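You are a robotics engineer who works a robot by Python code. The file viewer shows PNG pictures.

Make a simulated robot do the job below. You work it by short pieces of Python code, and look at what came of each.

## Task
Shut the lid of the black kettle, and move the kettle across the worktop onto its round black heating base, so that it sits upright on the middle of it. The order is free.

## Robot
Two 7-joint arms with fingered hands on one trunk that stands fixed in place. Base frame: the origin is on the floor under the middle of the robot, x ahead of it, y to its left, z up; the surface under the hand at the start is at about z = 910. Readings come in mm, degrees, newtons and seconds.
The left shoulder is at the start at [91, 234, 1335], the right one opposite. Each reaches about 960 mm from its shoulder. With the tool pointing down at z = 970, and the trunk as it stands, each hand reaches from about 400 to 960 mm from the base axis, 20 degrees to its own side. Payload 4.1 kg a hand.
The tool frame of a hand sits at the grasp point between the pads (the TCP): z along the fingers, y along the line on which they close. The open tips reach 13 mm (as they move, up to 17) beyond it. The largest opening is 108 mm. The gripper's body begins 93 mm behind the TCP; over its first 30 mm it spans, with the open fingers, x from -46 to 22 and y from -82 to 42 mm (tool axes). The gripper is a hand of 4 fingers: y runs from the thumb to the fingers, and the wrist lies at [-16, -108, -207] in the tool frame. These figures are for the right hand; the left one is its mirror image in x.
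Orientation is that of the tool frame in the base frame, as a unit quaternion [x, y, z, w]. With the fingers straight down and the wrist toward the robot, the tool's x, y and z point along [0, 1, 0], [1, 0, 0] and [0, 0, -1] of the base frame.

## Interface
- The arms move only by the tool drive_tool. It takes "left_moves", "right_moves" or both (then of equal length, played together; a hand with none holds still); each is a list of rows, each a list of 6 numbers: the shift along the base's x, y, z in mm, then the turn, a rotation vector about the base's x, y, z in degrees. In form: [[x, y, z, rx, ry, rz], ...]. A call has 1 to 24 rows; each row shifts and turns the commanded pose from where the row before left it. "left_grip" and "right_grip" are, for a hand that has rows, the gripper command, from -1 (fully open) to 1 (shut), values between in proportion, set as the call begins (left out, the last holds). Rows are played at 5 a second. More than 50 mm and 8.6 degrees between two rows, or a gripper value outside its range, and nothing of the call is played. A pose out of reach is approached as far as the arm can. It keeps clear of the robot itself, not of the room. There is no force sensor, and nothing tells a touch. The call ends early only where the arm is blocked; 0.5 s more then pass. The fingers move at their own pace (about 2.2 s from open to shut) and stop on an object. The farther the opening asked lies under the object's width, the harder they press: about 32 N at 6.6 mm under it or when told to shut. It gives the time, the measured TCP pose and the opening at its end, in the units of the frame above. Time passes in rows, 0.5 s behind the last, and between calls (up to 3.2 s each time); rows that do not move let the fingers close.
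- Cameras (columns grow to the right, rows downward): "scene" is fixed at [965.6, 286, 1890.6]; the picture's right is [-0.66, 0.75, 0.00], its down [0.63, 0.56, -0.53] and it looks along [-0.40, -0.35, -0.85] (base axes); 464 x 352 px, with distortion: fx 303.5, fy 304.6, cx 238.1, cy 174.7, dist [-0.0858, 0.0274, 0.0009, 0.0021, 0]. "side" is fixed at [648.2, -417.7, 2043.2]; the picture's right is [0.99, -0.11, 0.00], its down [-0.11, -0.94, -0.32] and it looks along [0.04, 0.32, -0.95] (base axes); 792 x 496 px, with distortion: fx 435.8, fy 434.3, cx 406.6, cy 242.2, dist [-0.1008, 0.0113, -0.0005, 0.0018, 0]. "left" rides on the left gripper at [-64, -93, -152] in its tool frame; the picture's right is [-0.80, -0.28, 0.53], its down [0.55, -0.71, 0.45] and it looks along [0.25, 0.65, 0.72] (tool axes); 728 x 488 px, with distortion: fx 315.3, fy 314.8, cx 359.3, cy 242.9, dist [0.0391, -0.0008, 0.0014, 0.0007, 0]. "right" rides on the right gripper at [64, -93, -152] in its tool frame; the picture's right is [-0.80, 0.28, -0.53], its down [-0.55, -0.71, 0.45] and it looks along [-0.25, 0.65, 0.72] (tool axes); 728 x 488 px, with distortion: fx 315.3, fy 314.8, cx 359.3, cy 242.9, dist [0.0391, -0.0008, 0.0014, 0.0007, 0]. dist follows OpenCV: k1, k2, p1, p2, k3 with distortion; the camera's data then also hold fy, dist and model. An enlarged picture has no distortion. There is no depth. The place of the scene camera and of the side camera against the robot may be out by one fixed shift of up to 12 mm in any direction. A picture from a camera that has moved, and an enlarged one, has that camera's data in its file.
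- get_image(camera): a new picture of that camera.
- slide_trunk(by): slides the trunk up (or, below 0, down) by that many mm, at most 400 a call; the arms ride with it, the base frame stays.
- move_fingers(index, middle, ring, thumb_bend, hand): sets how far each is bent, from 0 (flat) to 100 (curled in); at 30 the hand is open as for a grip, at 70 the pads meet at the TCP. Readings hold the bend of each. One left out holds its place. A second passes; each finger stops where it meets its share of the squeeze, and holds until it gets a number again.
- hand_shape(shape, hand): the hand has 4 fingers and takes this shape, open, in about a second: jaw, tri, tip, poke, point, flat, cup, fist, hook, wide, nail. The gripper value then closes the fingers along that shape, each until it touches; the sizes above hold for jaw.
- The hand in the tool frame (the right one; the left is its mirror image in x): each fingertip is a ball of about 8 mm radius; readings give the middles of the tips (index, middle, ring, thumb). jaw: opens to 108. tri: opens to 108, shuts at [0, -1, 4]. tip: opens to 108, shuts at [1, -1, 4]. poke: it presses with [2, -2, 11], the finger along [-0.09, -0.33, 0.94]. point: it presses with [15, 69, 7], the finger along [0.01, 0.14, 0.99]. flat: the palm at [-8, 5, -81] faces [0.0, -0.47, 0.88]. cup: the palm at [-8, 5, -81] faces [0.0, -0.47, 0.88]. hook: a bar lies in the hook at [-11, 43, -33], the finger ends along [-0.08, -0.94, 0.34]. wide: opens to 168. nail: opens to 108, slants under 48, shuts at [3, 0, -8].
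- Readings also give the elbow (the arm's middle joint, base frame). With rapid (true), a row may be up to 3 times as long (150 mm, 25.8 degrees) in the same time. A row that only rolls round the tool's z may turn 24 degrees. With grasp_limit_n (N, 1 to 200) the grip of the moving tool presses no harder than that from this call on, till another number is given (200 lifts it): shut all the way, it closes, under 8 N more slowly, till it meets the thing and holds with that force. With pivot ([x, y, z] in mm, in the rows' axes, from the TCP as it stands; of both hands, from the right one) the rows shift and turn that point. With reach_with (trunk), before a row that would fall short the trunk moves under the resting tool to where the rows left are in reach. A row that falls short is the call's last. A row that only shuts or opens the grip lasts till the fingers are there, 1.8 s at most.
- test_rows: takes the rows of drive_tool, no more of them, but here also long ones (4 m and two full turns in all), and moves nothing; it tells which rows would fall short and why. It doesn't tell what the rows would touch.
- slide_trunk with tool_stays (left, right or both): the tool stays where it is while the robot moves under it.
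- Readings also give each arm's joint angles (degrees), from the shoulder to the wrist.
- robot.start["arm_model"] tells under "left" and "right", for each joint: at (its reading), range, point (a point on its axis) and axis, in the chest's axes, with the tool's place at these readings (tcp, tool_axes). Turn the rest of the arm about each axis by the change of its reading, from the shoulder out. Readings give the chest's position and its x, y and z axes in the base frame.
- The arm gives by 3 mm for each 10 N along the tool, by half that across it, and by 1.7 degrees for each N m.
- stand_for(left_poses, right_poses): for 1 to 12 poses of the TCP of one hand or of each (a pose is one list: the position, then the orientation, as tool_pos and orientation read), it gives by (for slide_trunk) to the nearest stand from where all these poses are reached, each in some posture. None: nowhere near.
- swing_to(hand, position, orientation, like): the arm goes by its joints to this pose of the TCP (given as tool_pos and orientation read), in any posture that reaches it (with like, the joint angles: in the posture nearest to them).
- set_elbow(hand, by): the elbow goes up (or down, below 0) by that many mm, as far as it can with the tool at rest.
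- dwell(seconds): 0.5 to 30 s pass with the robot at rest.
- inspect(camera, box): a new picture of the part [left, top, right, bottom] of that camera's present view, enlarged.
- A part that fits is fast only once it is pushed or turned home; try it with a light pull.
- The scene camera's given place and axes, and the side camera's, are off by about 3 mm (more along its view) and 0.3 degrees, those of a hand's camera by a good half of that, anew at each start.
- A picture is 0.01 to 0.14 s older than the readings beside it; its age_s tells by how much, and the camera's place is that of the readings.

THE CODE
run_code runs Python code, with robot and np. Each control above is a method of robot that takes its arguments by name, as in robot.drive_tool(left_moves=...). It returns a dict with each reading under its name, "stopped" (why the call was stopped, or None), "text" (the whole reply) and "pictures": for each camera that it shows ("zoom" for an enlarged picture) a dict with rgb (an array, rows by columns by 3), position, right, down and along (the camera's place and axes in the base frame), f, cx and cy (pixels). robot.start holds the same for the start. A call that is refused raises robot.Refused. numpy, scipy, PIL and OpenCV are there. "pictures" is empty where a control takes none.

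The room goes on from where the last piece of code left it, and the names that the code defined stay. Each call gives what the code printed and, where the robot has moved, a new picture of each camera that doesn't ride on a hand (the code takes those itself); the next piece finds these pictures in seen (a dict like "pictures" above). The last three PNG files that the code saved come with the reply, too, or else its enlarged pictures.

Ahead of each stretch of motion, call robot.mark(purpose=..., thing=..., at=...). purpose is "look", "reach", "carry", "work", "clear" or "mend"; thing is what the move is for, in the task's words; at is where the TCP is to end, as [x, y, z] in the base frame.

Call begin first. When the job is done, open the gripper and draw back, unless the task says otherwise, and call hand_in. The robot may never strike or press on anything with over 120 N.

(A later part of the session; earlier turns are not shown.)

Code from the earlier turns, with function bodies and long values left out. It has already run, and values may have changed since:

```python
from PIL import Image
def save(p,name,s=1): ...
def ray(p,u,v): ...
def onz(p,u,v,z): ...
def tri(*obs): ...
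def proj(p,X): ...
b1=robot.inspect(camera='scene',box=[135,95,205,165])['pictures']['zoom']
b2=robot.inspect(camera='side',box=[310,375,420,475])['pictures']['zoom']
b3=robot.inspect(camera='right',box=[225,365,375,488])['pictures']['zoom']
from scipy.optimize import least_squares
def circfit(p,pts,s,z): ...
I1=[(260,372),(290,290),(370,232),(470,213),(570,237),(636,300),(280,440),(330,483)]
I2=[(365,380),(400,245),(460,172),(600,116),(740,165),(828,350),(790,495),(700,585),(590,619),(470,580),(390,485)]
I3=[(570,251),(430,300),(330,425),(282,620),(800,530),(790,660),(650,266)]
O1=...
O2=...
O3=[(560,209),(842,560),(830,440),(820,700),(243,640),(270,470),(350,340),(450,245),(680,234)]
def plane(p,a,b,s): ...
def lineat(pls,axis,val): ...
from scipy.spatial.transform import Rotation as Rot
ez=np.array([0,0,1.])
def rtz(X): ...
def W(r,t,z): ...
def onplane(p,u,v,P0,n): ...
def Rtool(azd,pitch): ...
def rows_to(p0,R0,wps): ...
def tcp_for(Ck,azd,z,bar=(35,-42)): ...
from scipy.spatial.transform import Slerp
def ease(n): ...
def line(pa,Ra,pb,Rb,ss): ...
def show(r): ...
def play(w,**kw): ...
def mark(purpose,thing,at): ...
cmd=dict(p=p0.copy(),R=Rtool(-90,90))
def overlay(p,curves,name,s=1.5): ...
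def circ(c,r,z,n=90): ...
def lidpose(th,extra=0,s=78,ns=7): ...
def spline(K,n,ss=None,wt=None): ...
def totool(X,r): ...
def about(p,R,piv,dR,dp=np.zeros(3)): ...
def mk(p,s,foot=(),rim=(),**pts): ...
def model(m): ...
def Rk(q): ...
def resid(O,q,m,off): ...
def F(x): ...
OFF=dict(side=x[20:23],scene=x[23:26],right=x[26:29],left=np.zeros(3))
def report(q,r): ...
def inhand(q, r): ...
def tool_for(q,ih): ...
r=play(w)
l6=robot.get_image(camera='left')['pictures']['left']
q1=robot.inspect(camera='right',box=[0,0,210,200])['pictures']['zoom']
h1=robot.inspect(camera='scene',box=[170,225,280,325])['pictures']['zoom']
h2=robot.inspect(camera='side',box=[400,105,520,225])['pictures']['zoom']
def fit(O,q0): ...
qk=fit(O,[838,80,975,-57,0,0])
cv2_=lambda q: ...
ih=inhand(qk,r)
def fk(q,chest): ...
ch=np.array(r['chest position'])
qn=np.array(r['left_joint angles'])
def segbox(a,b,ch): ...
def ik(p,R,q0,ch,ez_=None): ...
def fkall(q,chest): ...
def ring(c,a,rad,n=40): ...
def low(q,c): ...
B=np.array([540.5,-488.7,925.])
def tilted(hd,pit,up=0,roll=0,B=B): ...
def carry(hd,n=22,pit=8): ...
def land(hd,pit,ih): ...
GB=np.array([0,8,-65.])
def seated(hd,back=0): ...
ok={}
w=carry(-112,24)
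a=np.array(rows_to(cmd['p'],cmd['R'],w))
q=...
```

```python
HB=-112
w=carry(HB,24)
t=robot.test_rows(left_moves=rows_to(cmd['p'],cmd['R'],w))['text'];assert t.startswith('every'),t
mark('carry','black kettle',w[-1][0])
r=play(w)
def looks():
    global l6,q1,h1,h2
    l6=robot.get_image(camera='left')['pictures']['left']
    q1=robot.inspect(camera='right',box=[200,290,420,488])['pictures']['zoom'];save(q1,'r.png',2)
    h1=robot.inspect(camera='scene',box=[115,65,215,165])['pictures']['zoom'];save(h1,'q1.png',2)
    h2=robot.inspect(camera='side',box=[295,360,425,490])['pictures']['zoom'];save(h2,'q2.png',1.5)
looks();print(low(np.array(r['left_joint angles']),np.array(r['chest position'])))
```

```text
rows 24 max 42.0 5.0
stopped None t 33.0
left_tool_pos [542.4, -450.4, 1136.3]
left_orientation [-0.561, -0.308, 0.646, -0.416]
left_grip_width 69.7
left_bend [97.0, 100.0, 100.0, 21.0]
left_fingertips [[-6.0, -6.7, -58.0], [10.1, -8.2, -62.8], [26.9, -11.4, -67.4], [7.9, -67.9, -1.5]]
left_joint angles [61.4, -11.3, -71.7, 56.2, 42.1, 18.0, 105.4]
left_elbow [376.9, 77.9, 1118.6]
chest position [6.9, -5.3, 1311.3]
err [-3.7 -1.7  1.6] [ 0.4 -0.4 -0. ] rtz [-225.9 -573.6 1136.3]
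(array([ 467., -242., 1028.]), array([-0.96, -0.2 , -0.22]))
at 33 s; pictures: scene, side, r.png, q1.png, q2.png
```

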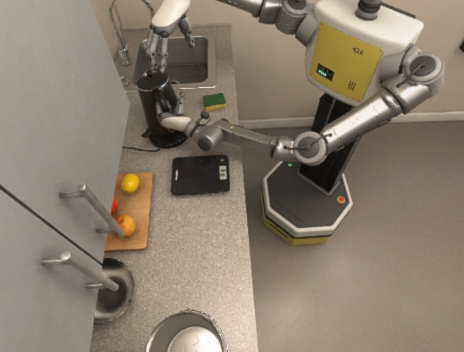

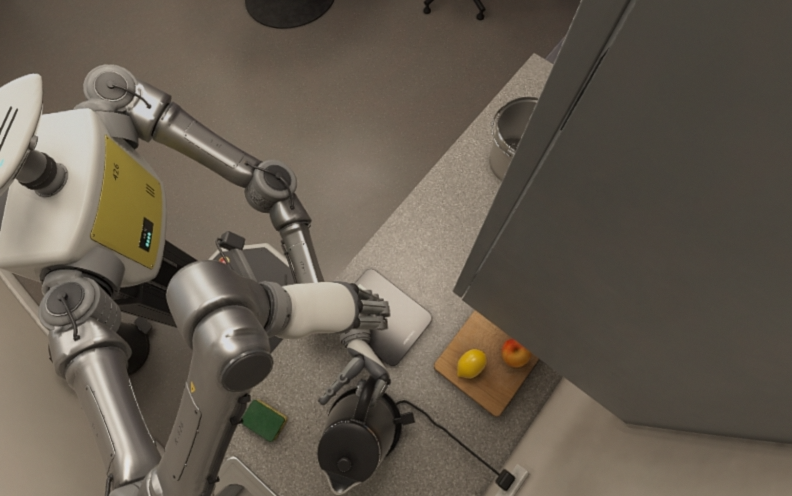

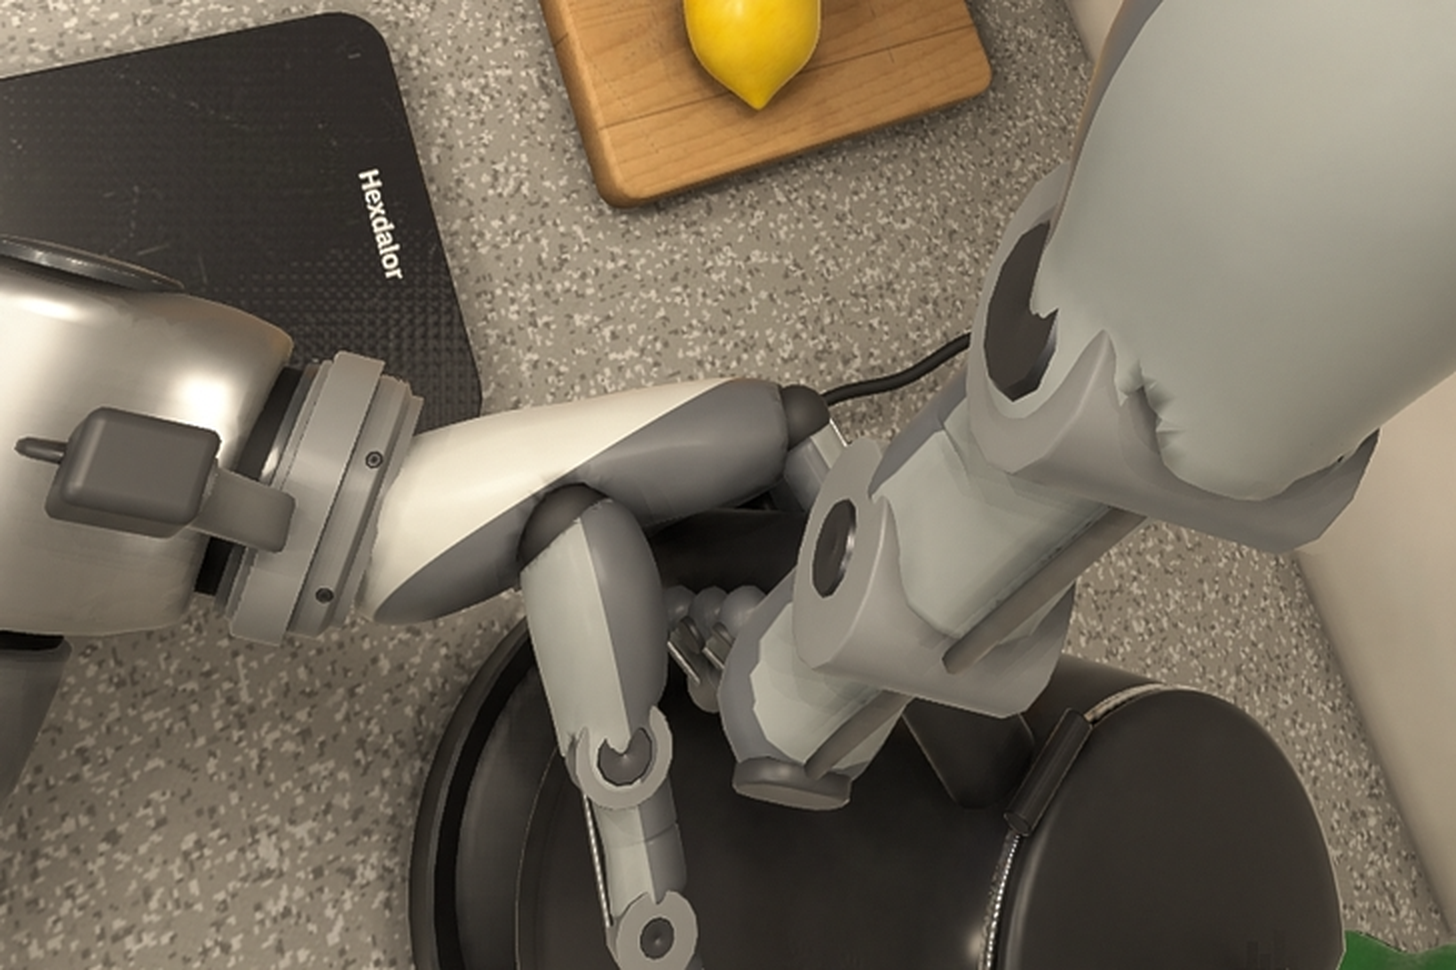

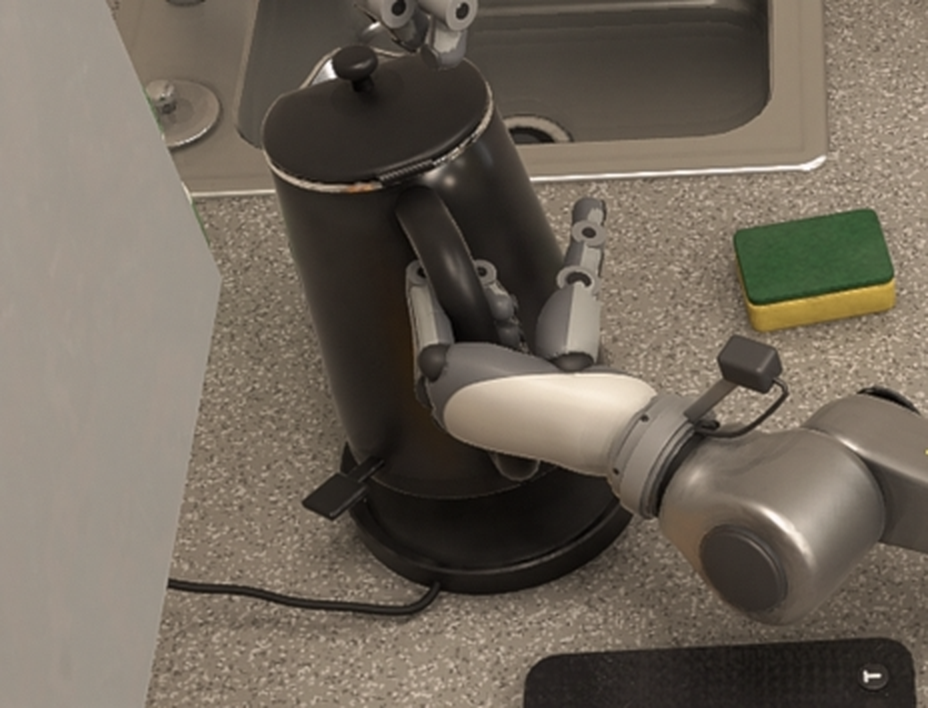

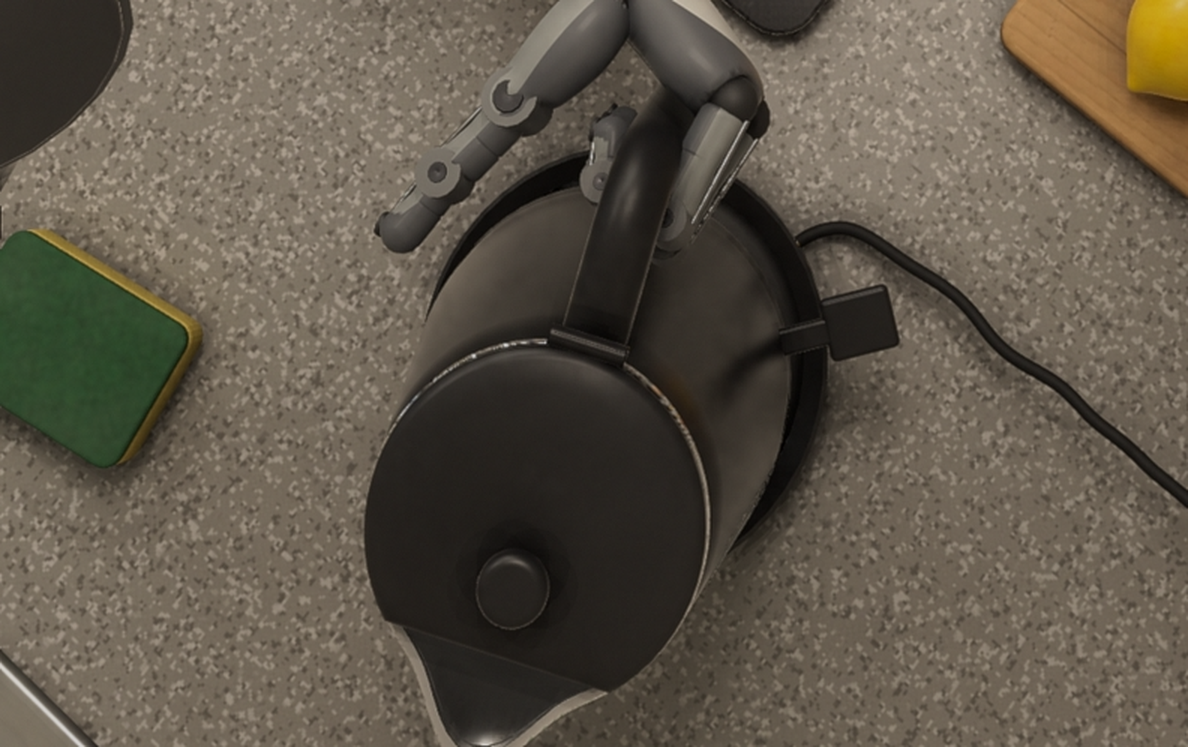

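```python
def enh(p,name,s,g=0.55):
    im=(255*(p['rgb']/255.)**g).astype(np.uint8);Image.fromarray(im).resize((int(im.shape[1]*s),int(im.shape[0]*s)),Image.LANCZOS).save(name)
O={'right':mk(q1,2,[(518,900),(527,820),(545,765)],hR=(1018,822),hL=(1078,717)),
'side':mk(h2,1.5,[(470,250),(520,207),(570,188),(745,245),(780,300),(792,380),(780,450)],knob=(513,589),hR=(552,338),hL=(626,356),cR=(383,620),cL=(610,690)),
'scene':mk(h1,2,[(400,491),(450,498),(500,492),(550,472)],knob=(356,63),hR=(436,165),hL=(381,178))}
qk=fit(O,tilted(HB,8,32,-1));report(qk,r);print('planned',tilted(HB,8,32,-1).round(1))
# base in the same cameras with the same offsets
def fb(x):
    res=[]
    for cam,p,I,Oo,s_ in(('scene',b1,I1,O1,2),('side',b2,I2,O2,1.5),('right',b3,I3,O3,1.5)):
        for pts,z,rad in((I,x[2],x[3]),(Oo,x[4],x[5])):
            for u,v in pts:
                a,d=ray(p,(u+.5)/s_-.5,(v+.5)/s_-.5);a=a+OFF[cam];X=a+d*(z-a[2])/d[2];res.append(np.hypot(*(X[:2]-x[:2]))-rad)
    return res
s=least_squares(fb,[540,-489,925,79,933,90]);print('base',s.x.round(1),np.sqrt(np.mean(s.fun**2)).round(2))
print('front edge',(qk[:3]+Rk(qk).apply([79,0,0])).round(1))
enh(h1,'q1.png',2);overlay(l6,cv2_(qk),'l.png',2)
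```

```text
rms 1.1 3.1
pose [ 537.2 -490.8  965.3 -113.1    9.5   -1.6] lowest 952.0 highest 978.7
in tool [175.6   2.4   6.5] axis [-0.935  0.109  0.337] spout dir [0.345 0.068 0.936]
planned [ 540.2 -489.4  968.  -112.     8.    -1. ]
base [ 540.6 -489.6  922.5   79.4  929.4   90.2] 1.27
front edge [ 506.6 -562.5  952.3]
at 33 s; pictures: q1.png, l.png
```

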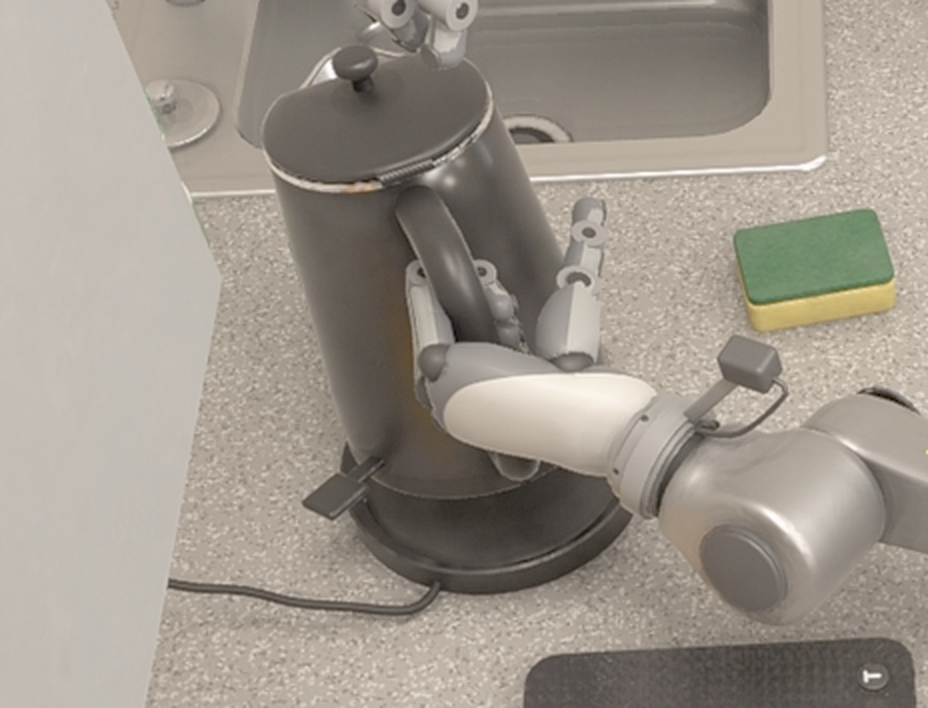

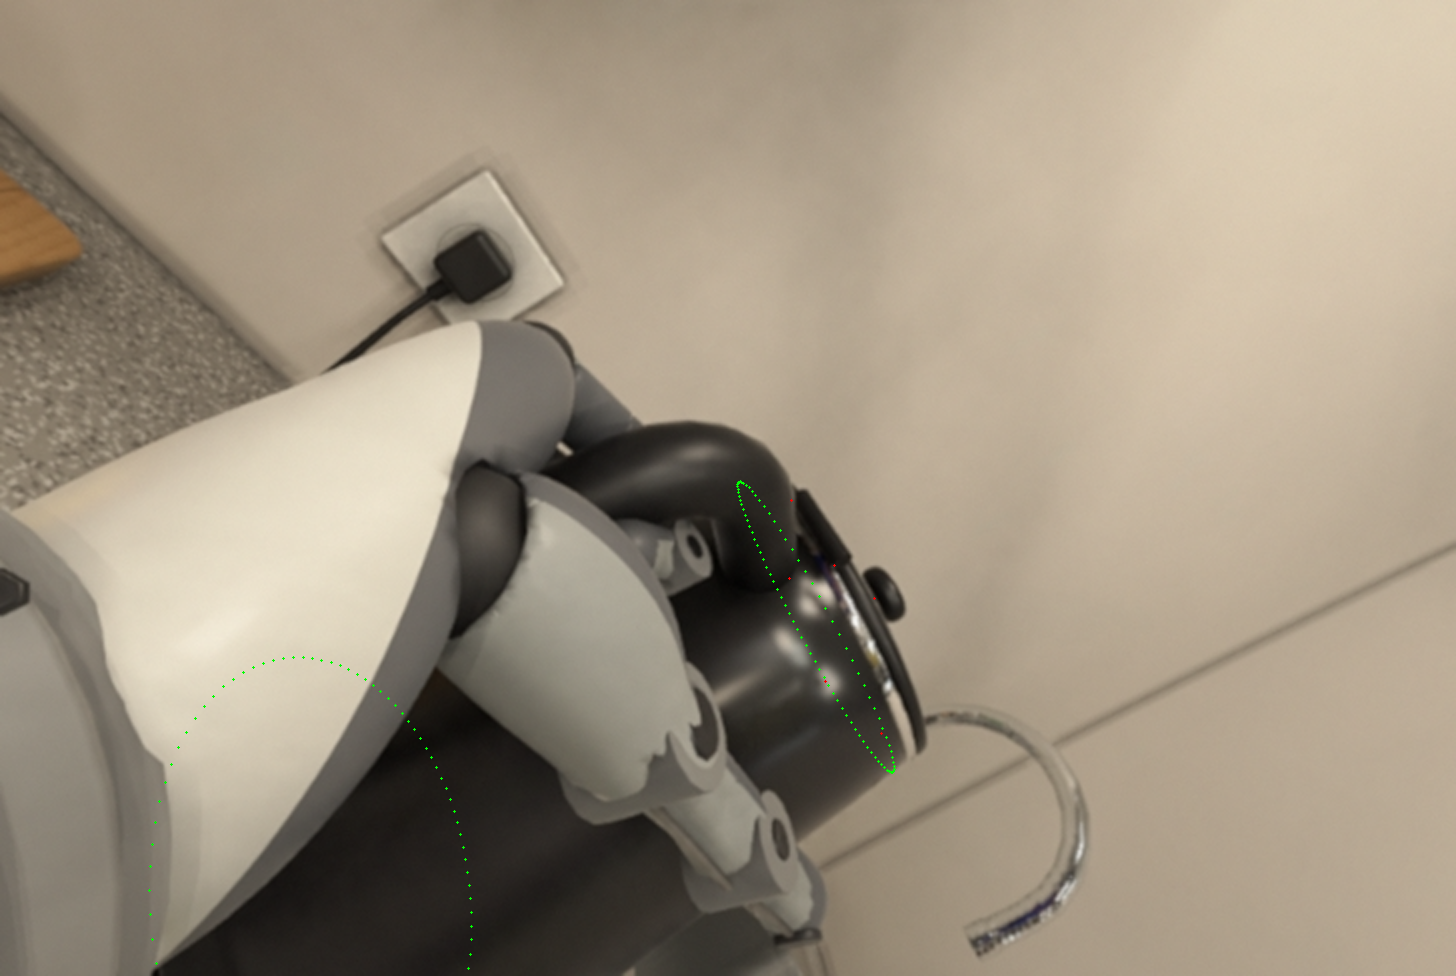

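```python
B=np.array([540.6,-489.6,922.5]);HB=-113
Rm=Rot.from_quat(r['left_orientation']);pm=np.array(r['left_tool_pos']);errp=pm-cmd['p']
gk=Rk(qk).inv().apply(pm+Rm.apply(GB)-qk[:3]);print('grip in kettle',gk.round(1))
def lpose(up,s):
    q=tilted(HB,qk[4]*(1-s),up,qk[5]*(1-s),B=B+0.0)
    R=Slerp([0,1],Rot.concatenate([cmd['R'],Rtool(HB-3.5,-2)]))(s)
    g=gk*(1-s)+np.array([-124.5,0,140.0])*s; gb=GB*(1-s)+np.array([0,6.5,-68.5])*s
    return q[:3]+Rk(q).apply(g)-R.apply(gb)-errp,R
up0=(qk[:3]+Rk(qk).apply([79,0,0]))[2]-B[2]
w=[lpose(u,0) for u in (up0-2,up0-7,up0-14,up0-21,4,1)]+[lpose(-0.5,s) for s in (0.06,0.17,0.31,0.46,0.61,0.75,0.87,0.95,1.0)]
print([p.round(1).tolist() for p,R in w],cmd['p'])
t=robot.test_rows(left_moves=rows_to(cmd['p'],cmd['R'],w))['text'];assert t.startswith('every'),t
q=np.array(r['left_joint angles']);c=np.array(r['chest position'])
for p,R in w[2::3]: q,e=ik(p,R,q,c);print(q.round(),low(q,c)[0])
mark('carry','black kettle',w[-1][0])
r=play(w)
l6=robot.get_image(camera='left')['pictures']['left']
q1=robot.inspect(camera='right',box=[200,290,420,488])['pictures']['zoom'];enh(q1,'r.png',2,0.7)
h1=robot.inspect(camera='scene',box=[115,70,215,165])['pictures']['zoom'];enh(h1,'q1.png',2,0.7)
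h2=robot.inspect(camera='side',box=[300,365,425,490])['pictures']['zoom'];enh(h2,'q2.png',1.5,0.7)
```

```text
grip in kettle [-127.1   -1.2  140.8]
[[549.0, -448.3, 1133.3], [549.0, -448.3, 1128.3], [549.0, -448.3, 1121.3], [549.0, -448.3, 1114.3], [549.0, -448.3, 1109.5], [549.0, -448.3, 1106.5], [549.6, -447.2, 1102.6], [550.5, -445.2, 1098.2], [551.6, -442.8, 1092.4], [552.7, -440.2, 1086.2], [553.9, -437.7, 1079.8], [554.9, -435.5, 1073.8], [555.7, -433.6, 1068.5], [556.3, -432.4, 1065.0], [556.6, -431.7, 1062.7]] [ 546.12673623 -448.69501863 1134.65528951]
[ 63. -13. -76.  50.  44.  24. 108.] [ 478. -240. 1003.]
[ 63. -14. -78.  46.  44.  27. 109.] [ 479. -240.  987.]
[ 62. -12. -78.  49.  43.  23. 109.] [ 480. -231.  985.]
[ 61. -10. -78.  51.  42.  19. 108.] [ 482. -220.  982.]
[ 61.  -9. -78.  52.  42.  16. 108.] [ 482. -215.  981.]
rows 15 max 7.0 1.5
stopped None t 36.5
left_tool_pos [552.1, -433.0, 1070.4]
left_orientation [-0.593, -0.366, 0.611, -0.376]
left_grip_width 73.8
left_bend [100.0, 99.0, 100.0, 21.0]
left_fingertips [[-5.0, -8.4, -65.0], [12.1, -6.2, -60.4], [28.2, -9.2, -67.4], [7.9, -67.9, -1.5]]
left_joint angles [70.0, -5.9, -86.8, 60.1, 79.3, 18.5, 82.9]
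left_elbow [411.5, 100.4, 1163.6]
chest position [4.4, -4.1, 1310.5]
err [-4.5 -1.3  7.7] [ 0.3 -0.1 -0.2] rtz [-218.  -555.4 1070.4]
at 36 s; pictures: scene, side, r.png, q1.png, q2.png
```

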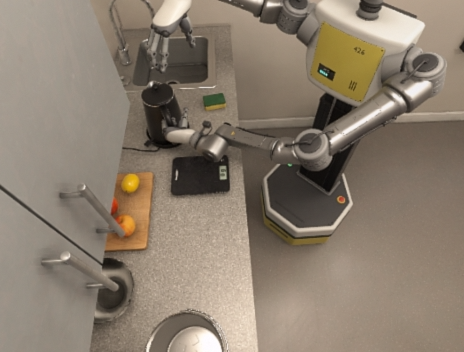

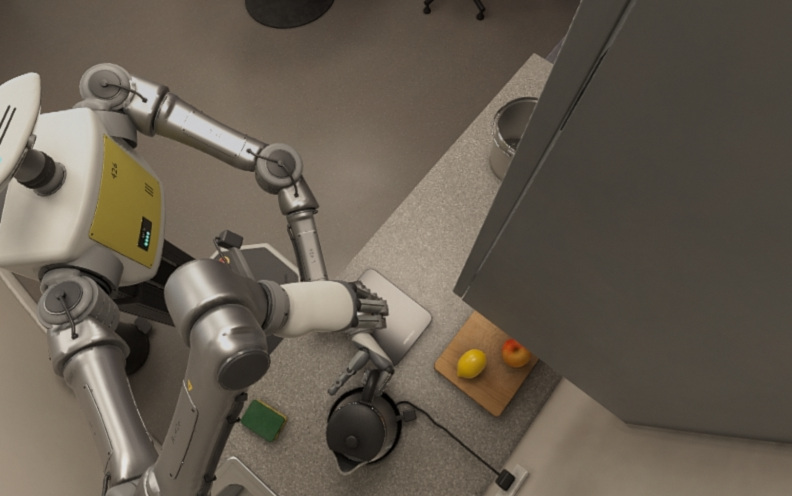

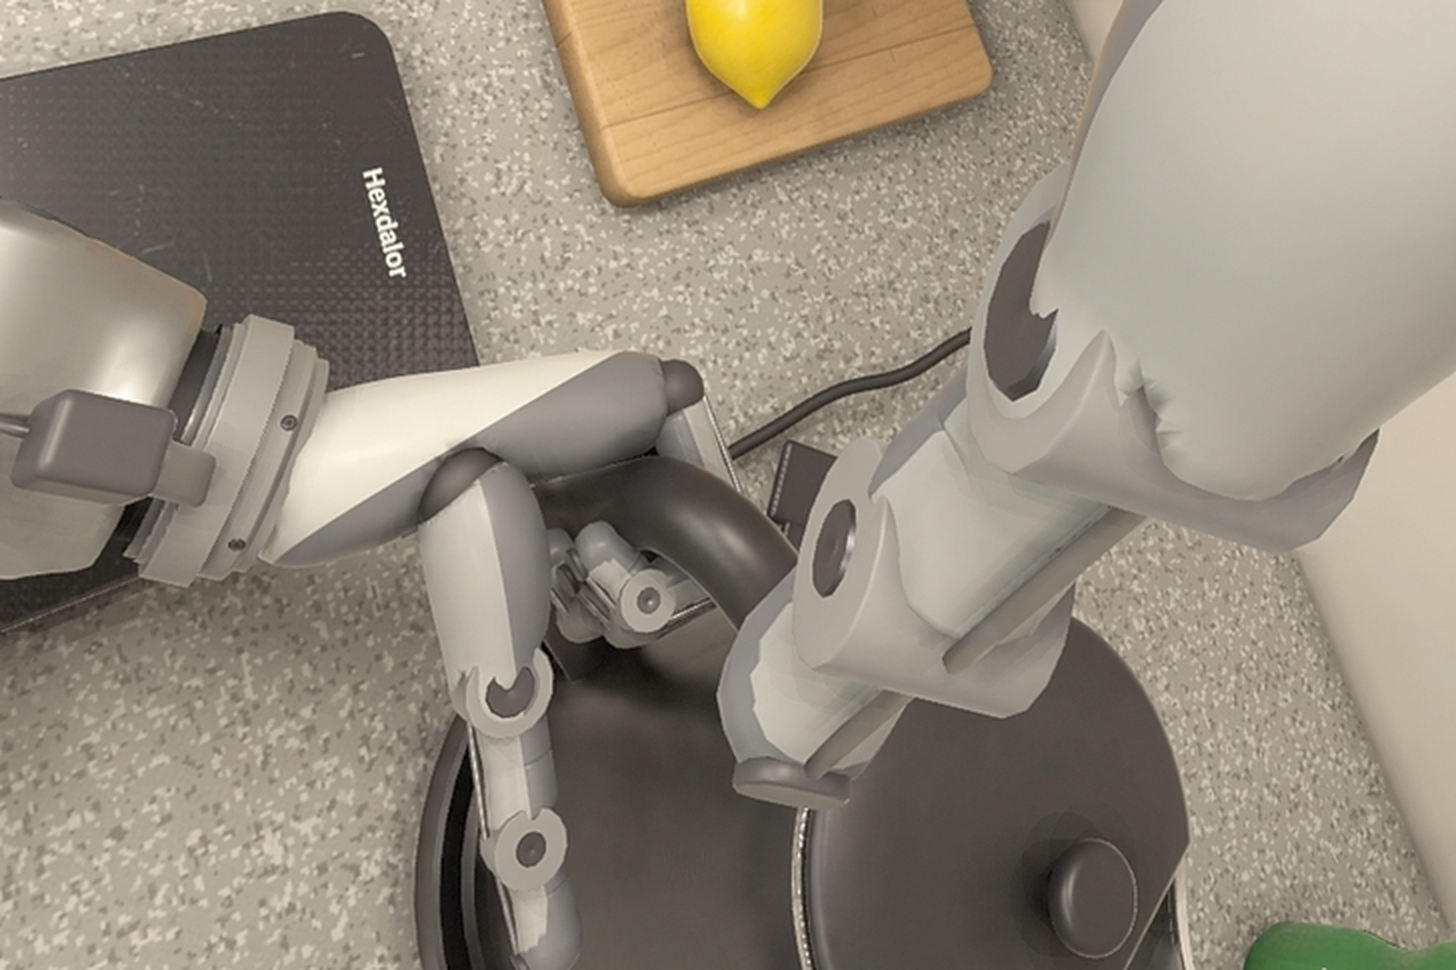

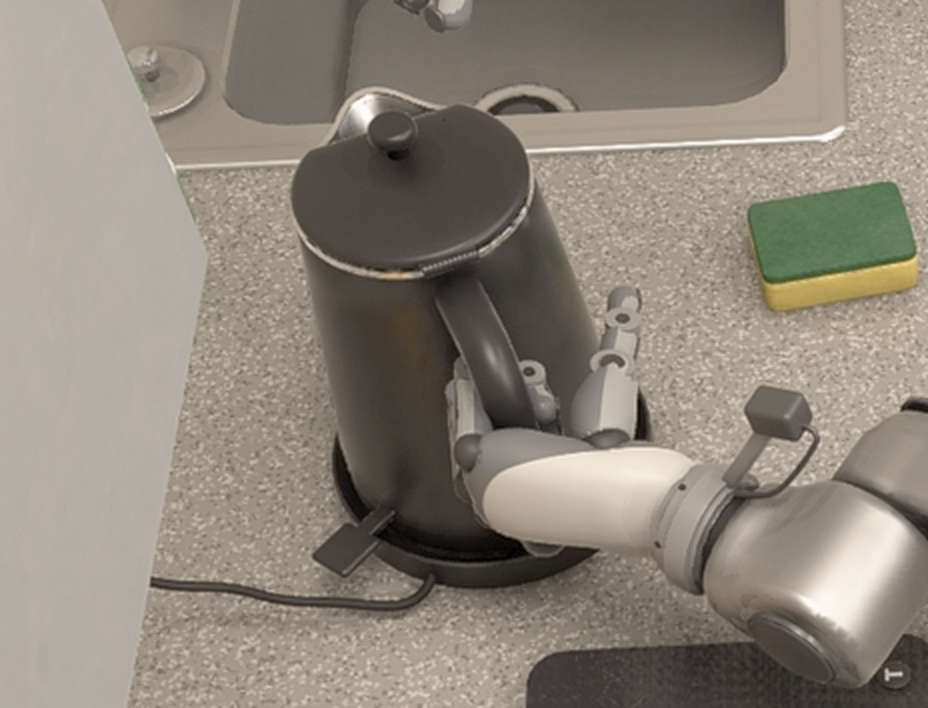

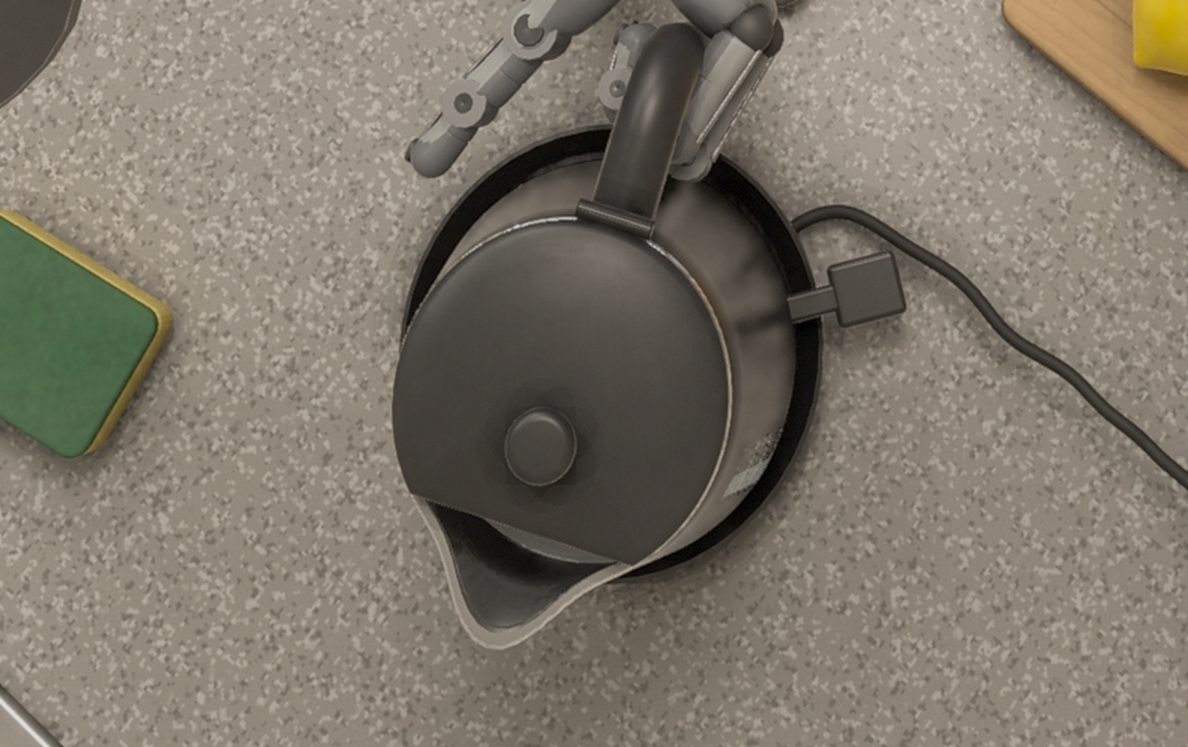

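```python
O={'right':mk(q1,2,knob=(1093,899)),
'side':mk(h2,1.5,[(470,228),(520,186),(580,161),(740,203),(778,255),(796,345),(780,440),(735,510),(680,550)],knob=(541,446),hR=(579,208),hL=(655,228),cR=(413,493),cL=(635,564),spout=(492,649)),
'scene':mk(h1,2,knob=(393,130),hR=(480,253),hL=(422,270),cL=(308,153),cR=(449,106),spout=(368,88))}
qk=fit(O,[540,-490,923,-113,0,0]);report(qk,r)
Rm=Rot.from_quat(r['left_orientation']);pm=np.array(r['left_tool_pos'])
print('bar in tool',[Rm.inv().apply(qk[:3]+Rk(qk).apply([-124.5,0,h])-pm).round(1) for h in (105,140)],'top bar underside',Rm.inv().apply(qk[:3]+Rk(qk).apply([-100,0,165.5])-pm).round(1))
print(low(np.array(r['left_joint angles']),np.array(r['chest position'])))
overlay(l6,cv2_(qk),'l.png',2)
```

```text
rms 1.33 5.4
pose [ 5.419e+02 -4.924e+02  9.265e+02 -1.122e+02 -3.000e-01 -1.000e-01] lowest 926.1 highest 926.9
in tool [145.5  17.8  53.4] axis [-1.     0.     0.024] spout dir [0.024 0.079 0.997]
bar in tool [array([ 37.5,   7.9, -68.1]), array([  2.5,   7.9, -67.2])] top bar underside [-22.4   9.9 -42.2]
(array([ 578., -197., 1009.]), array([-0.97, -0.17,  0.14]))
at 36 s; pictures: l.png
```

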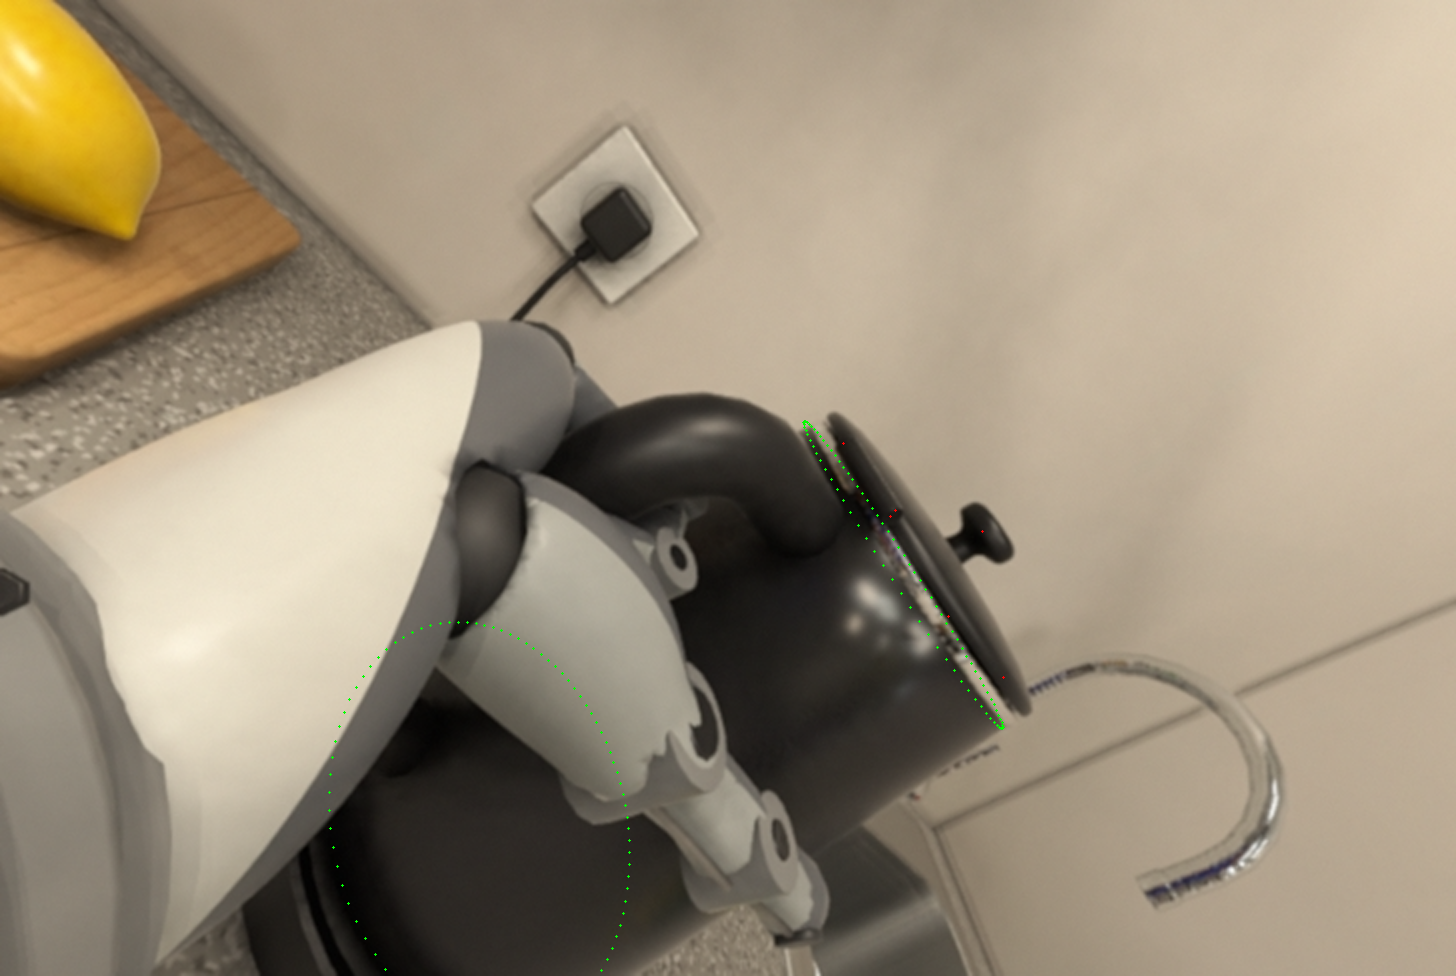

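```python
dK=np.array([np.cos(np.radians(qk[3])),np.sin(np.radians(qk[3])),0])
mark('clear','black kettle',cmd['p']-dK*150+ez*30)
r=robot.move_fingers(index=83,middle=85,ring=82,hand='left');show(r)
def clear(r):
    Rm=Rot.from_quat(r['left_orientation']);pm=np.array(r['left_tool_pos'])
    for n,t in zip(('index','middle','ring','thumb'),r['left_fingertips']):
        X=Rk(qk).inv().apply(pm+Rm.apply(t)-qk[:3]);print(n,X.round(1),'wall',(np.hypot(X[0],X[1])-(80-19*(X[2]-5)/185)-8).round(1),'bar',(np.hypot(X[0]+124.5,X[1])-19.5).round(1))
clear(r)
h2=robot.inspect(camera='side',box=[335,345,410,420])['pictures']['zoom'];enh(h2,'q2.png',1.5,0.7)
q1=robot.inspect(camera='right',box=[240,340,360,470])['pictures']['zoom'];enh(q1,'r.png',2,0.7)
h1=robot.inspect(camera='scene',box=[140,95,205,150])['pictures']['zoom'];enh(h1,'q1.png',2,0.7)
```

```text
stopped None t 37.8
left_tool_pos [555.6, -431.1, 1065.0]
left_orientation [-0.59, -0.365, 0.613, -0.377]
left_grip_width 54.9
left_bend [95.0, 87.0, 87.0, 20.0]
left_fingertips [[-2.6, -20.4, -51.3], [11.9, -13.3, -37.1], [28.0, -13.7, -40.1], [7.9, -67.9, -1.5]]
left_joint angles [69.8, -5.8, -87.3, 60.0, 79.0, 19.2, 83.5]
left_elbow [408.9, 98.3, 1162.9]
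chest position [5.8, -3.5, 1310.8]
err [-1.   0.6  2.3] [-0.   0.2 -0.2] rtz [-218.6 -551.4 1065. ]
index [-114.1  -27.   139.7] wall 43.1 bar 9.4
middle [-98.9 -21.1 125.7] wall 25.6 bar 13.6
ring [-101.4  -21.3  109.5] wall 26.4 bar 11.9
thumb [-67.9 -78.3 130.9] wall 28.5 bar 77.1
at 38 s; pictures: scene, side, q2.png, r.png, q1.png
```

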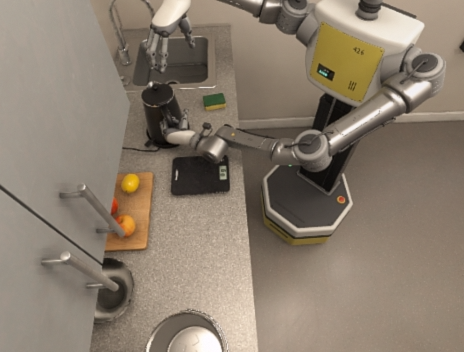

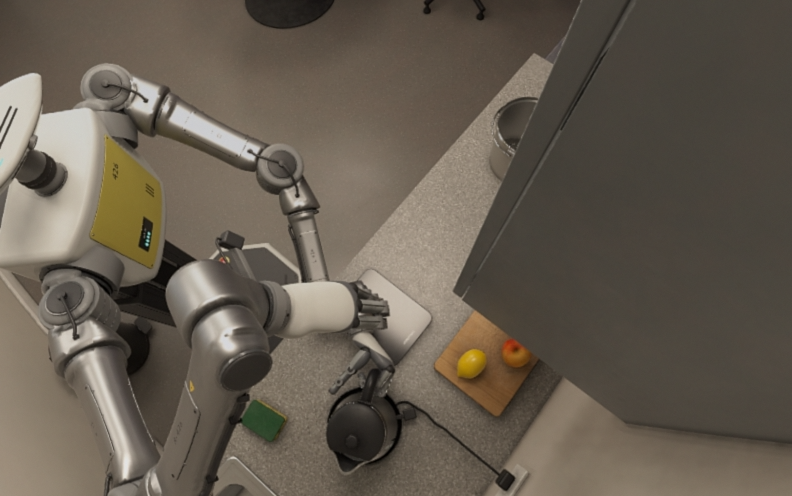

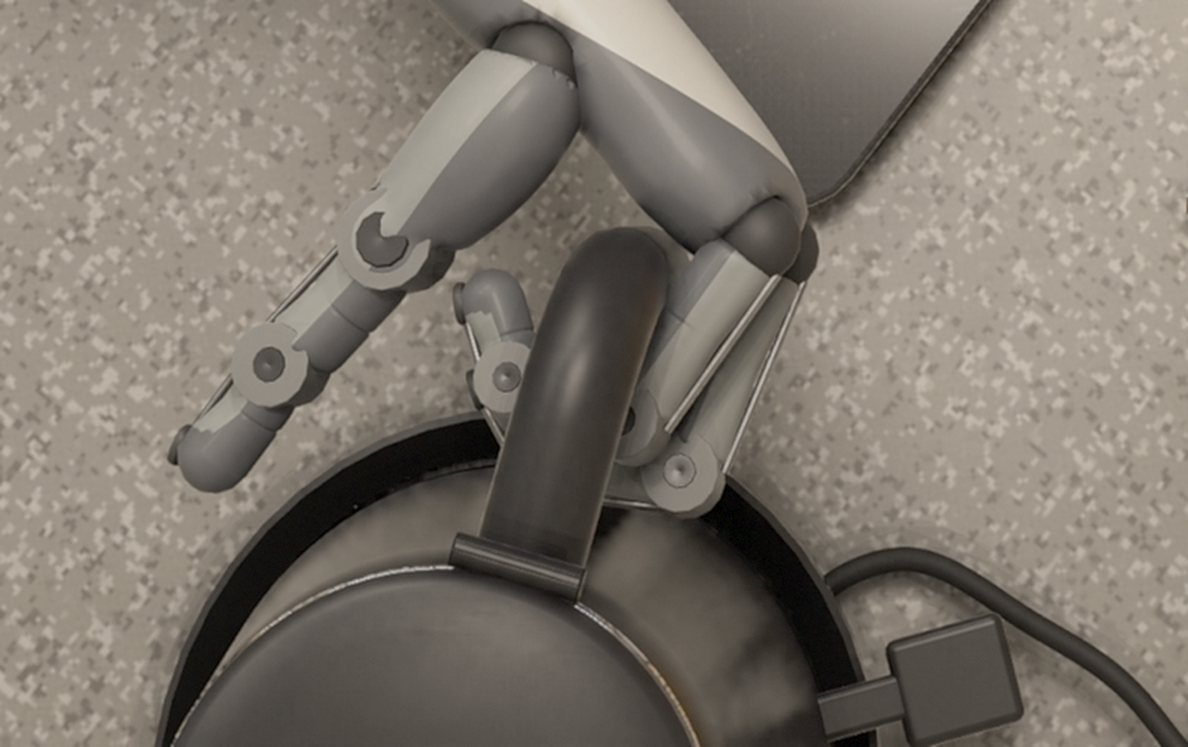

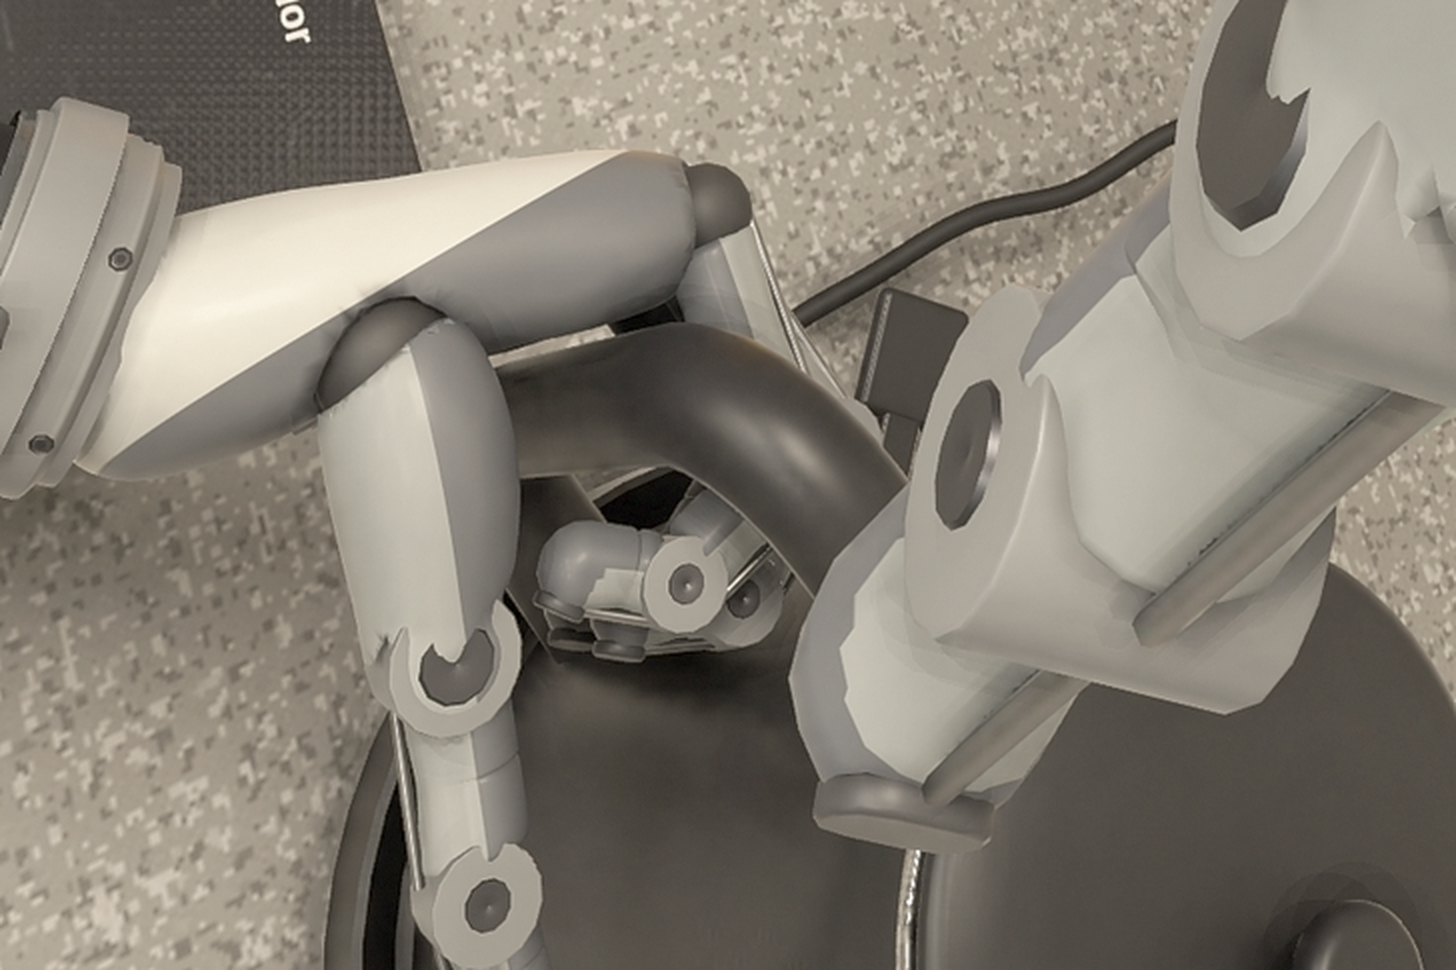

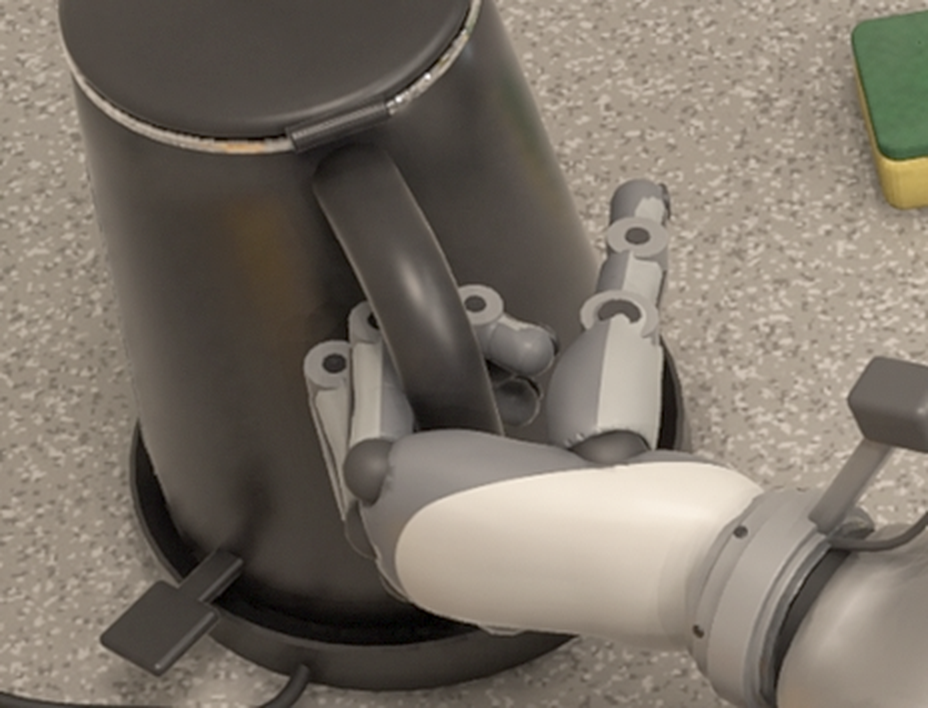

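```python
yK=np.array([-dK[1],dK[0],0])
tp=cmd['p']-dK*13+yK*3-ez*2
r=play(line(cmd['p'],cmd['R'],tp,cmd['R'],[0.1,0.35,0.7,1]));clear(r)
h2=robot.inspect(camera='side',box=[335,340,410,415])['pictures']['zoom'];enh(h2,'q2.png',1.5,0.7)
q1=robot.inspect(camera='right',box=[240,340,360,470])['pictures']['zoom'];enh(q1,'r.png',2,0.7)
h1=robot.inspect(camera='scene',box=[140,95,205,150])['pictures']['zoom'];enh(h1,'q1.png',2,0.7)
```

```text
rows 4 max 4.7 0.0
stopped None t 39.7
left_tool_pos [560.5, -421.0, 1061.8]
left_orientation [-0.59, -0.366, 0.613, -0.378]
left_grip_width 43.0
left_bend [83.0, 85.0, 82.0, 20.0]
left_fingertips [[-4.2, -15.8, -22.9], [10.5, -14.2, -30.1], [26.8, -14.7, -27.4], [7.9, -67.9, -1.5]]
left_joint angles [70.0, -4.8, -88.7, 59.9, 77.8, 20.7, 85.8]
left_elbow [413.0, 105.4, 1163.5]
chest position [5.5, -3.0, 1310.8]
err [-3.8 -0.2  1.1] [-0.   0.2 -0. ] rtz [-213.6 -541.4 1061.8]
index [-96.7 -23.9 139.1] wall 25.4 bar 17.2
middle [-103.3  -21.9  124.2] wall 29.8 bar 11.0
ring [-100.1  -22.6  108. ] wall 25.2 bar 13.8
thumb [-78.9 -77.6 127.7] wall 35.3 bar 70.5
at 40 s; pictures: scene, side, q2.png, r.png, q1.png
```

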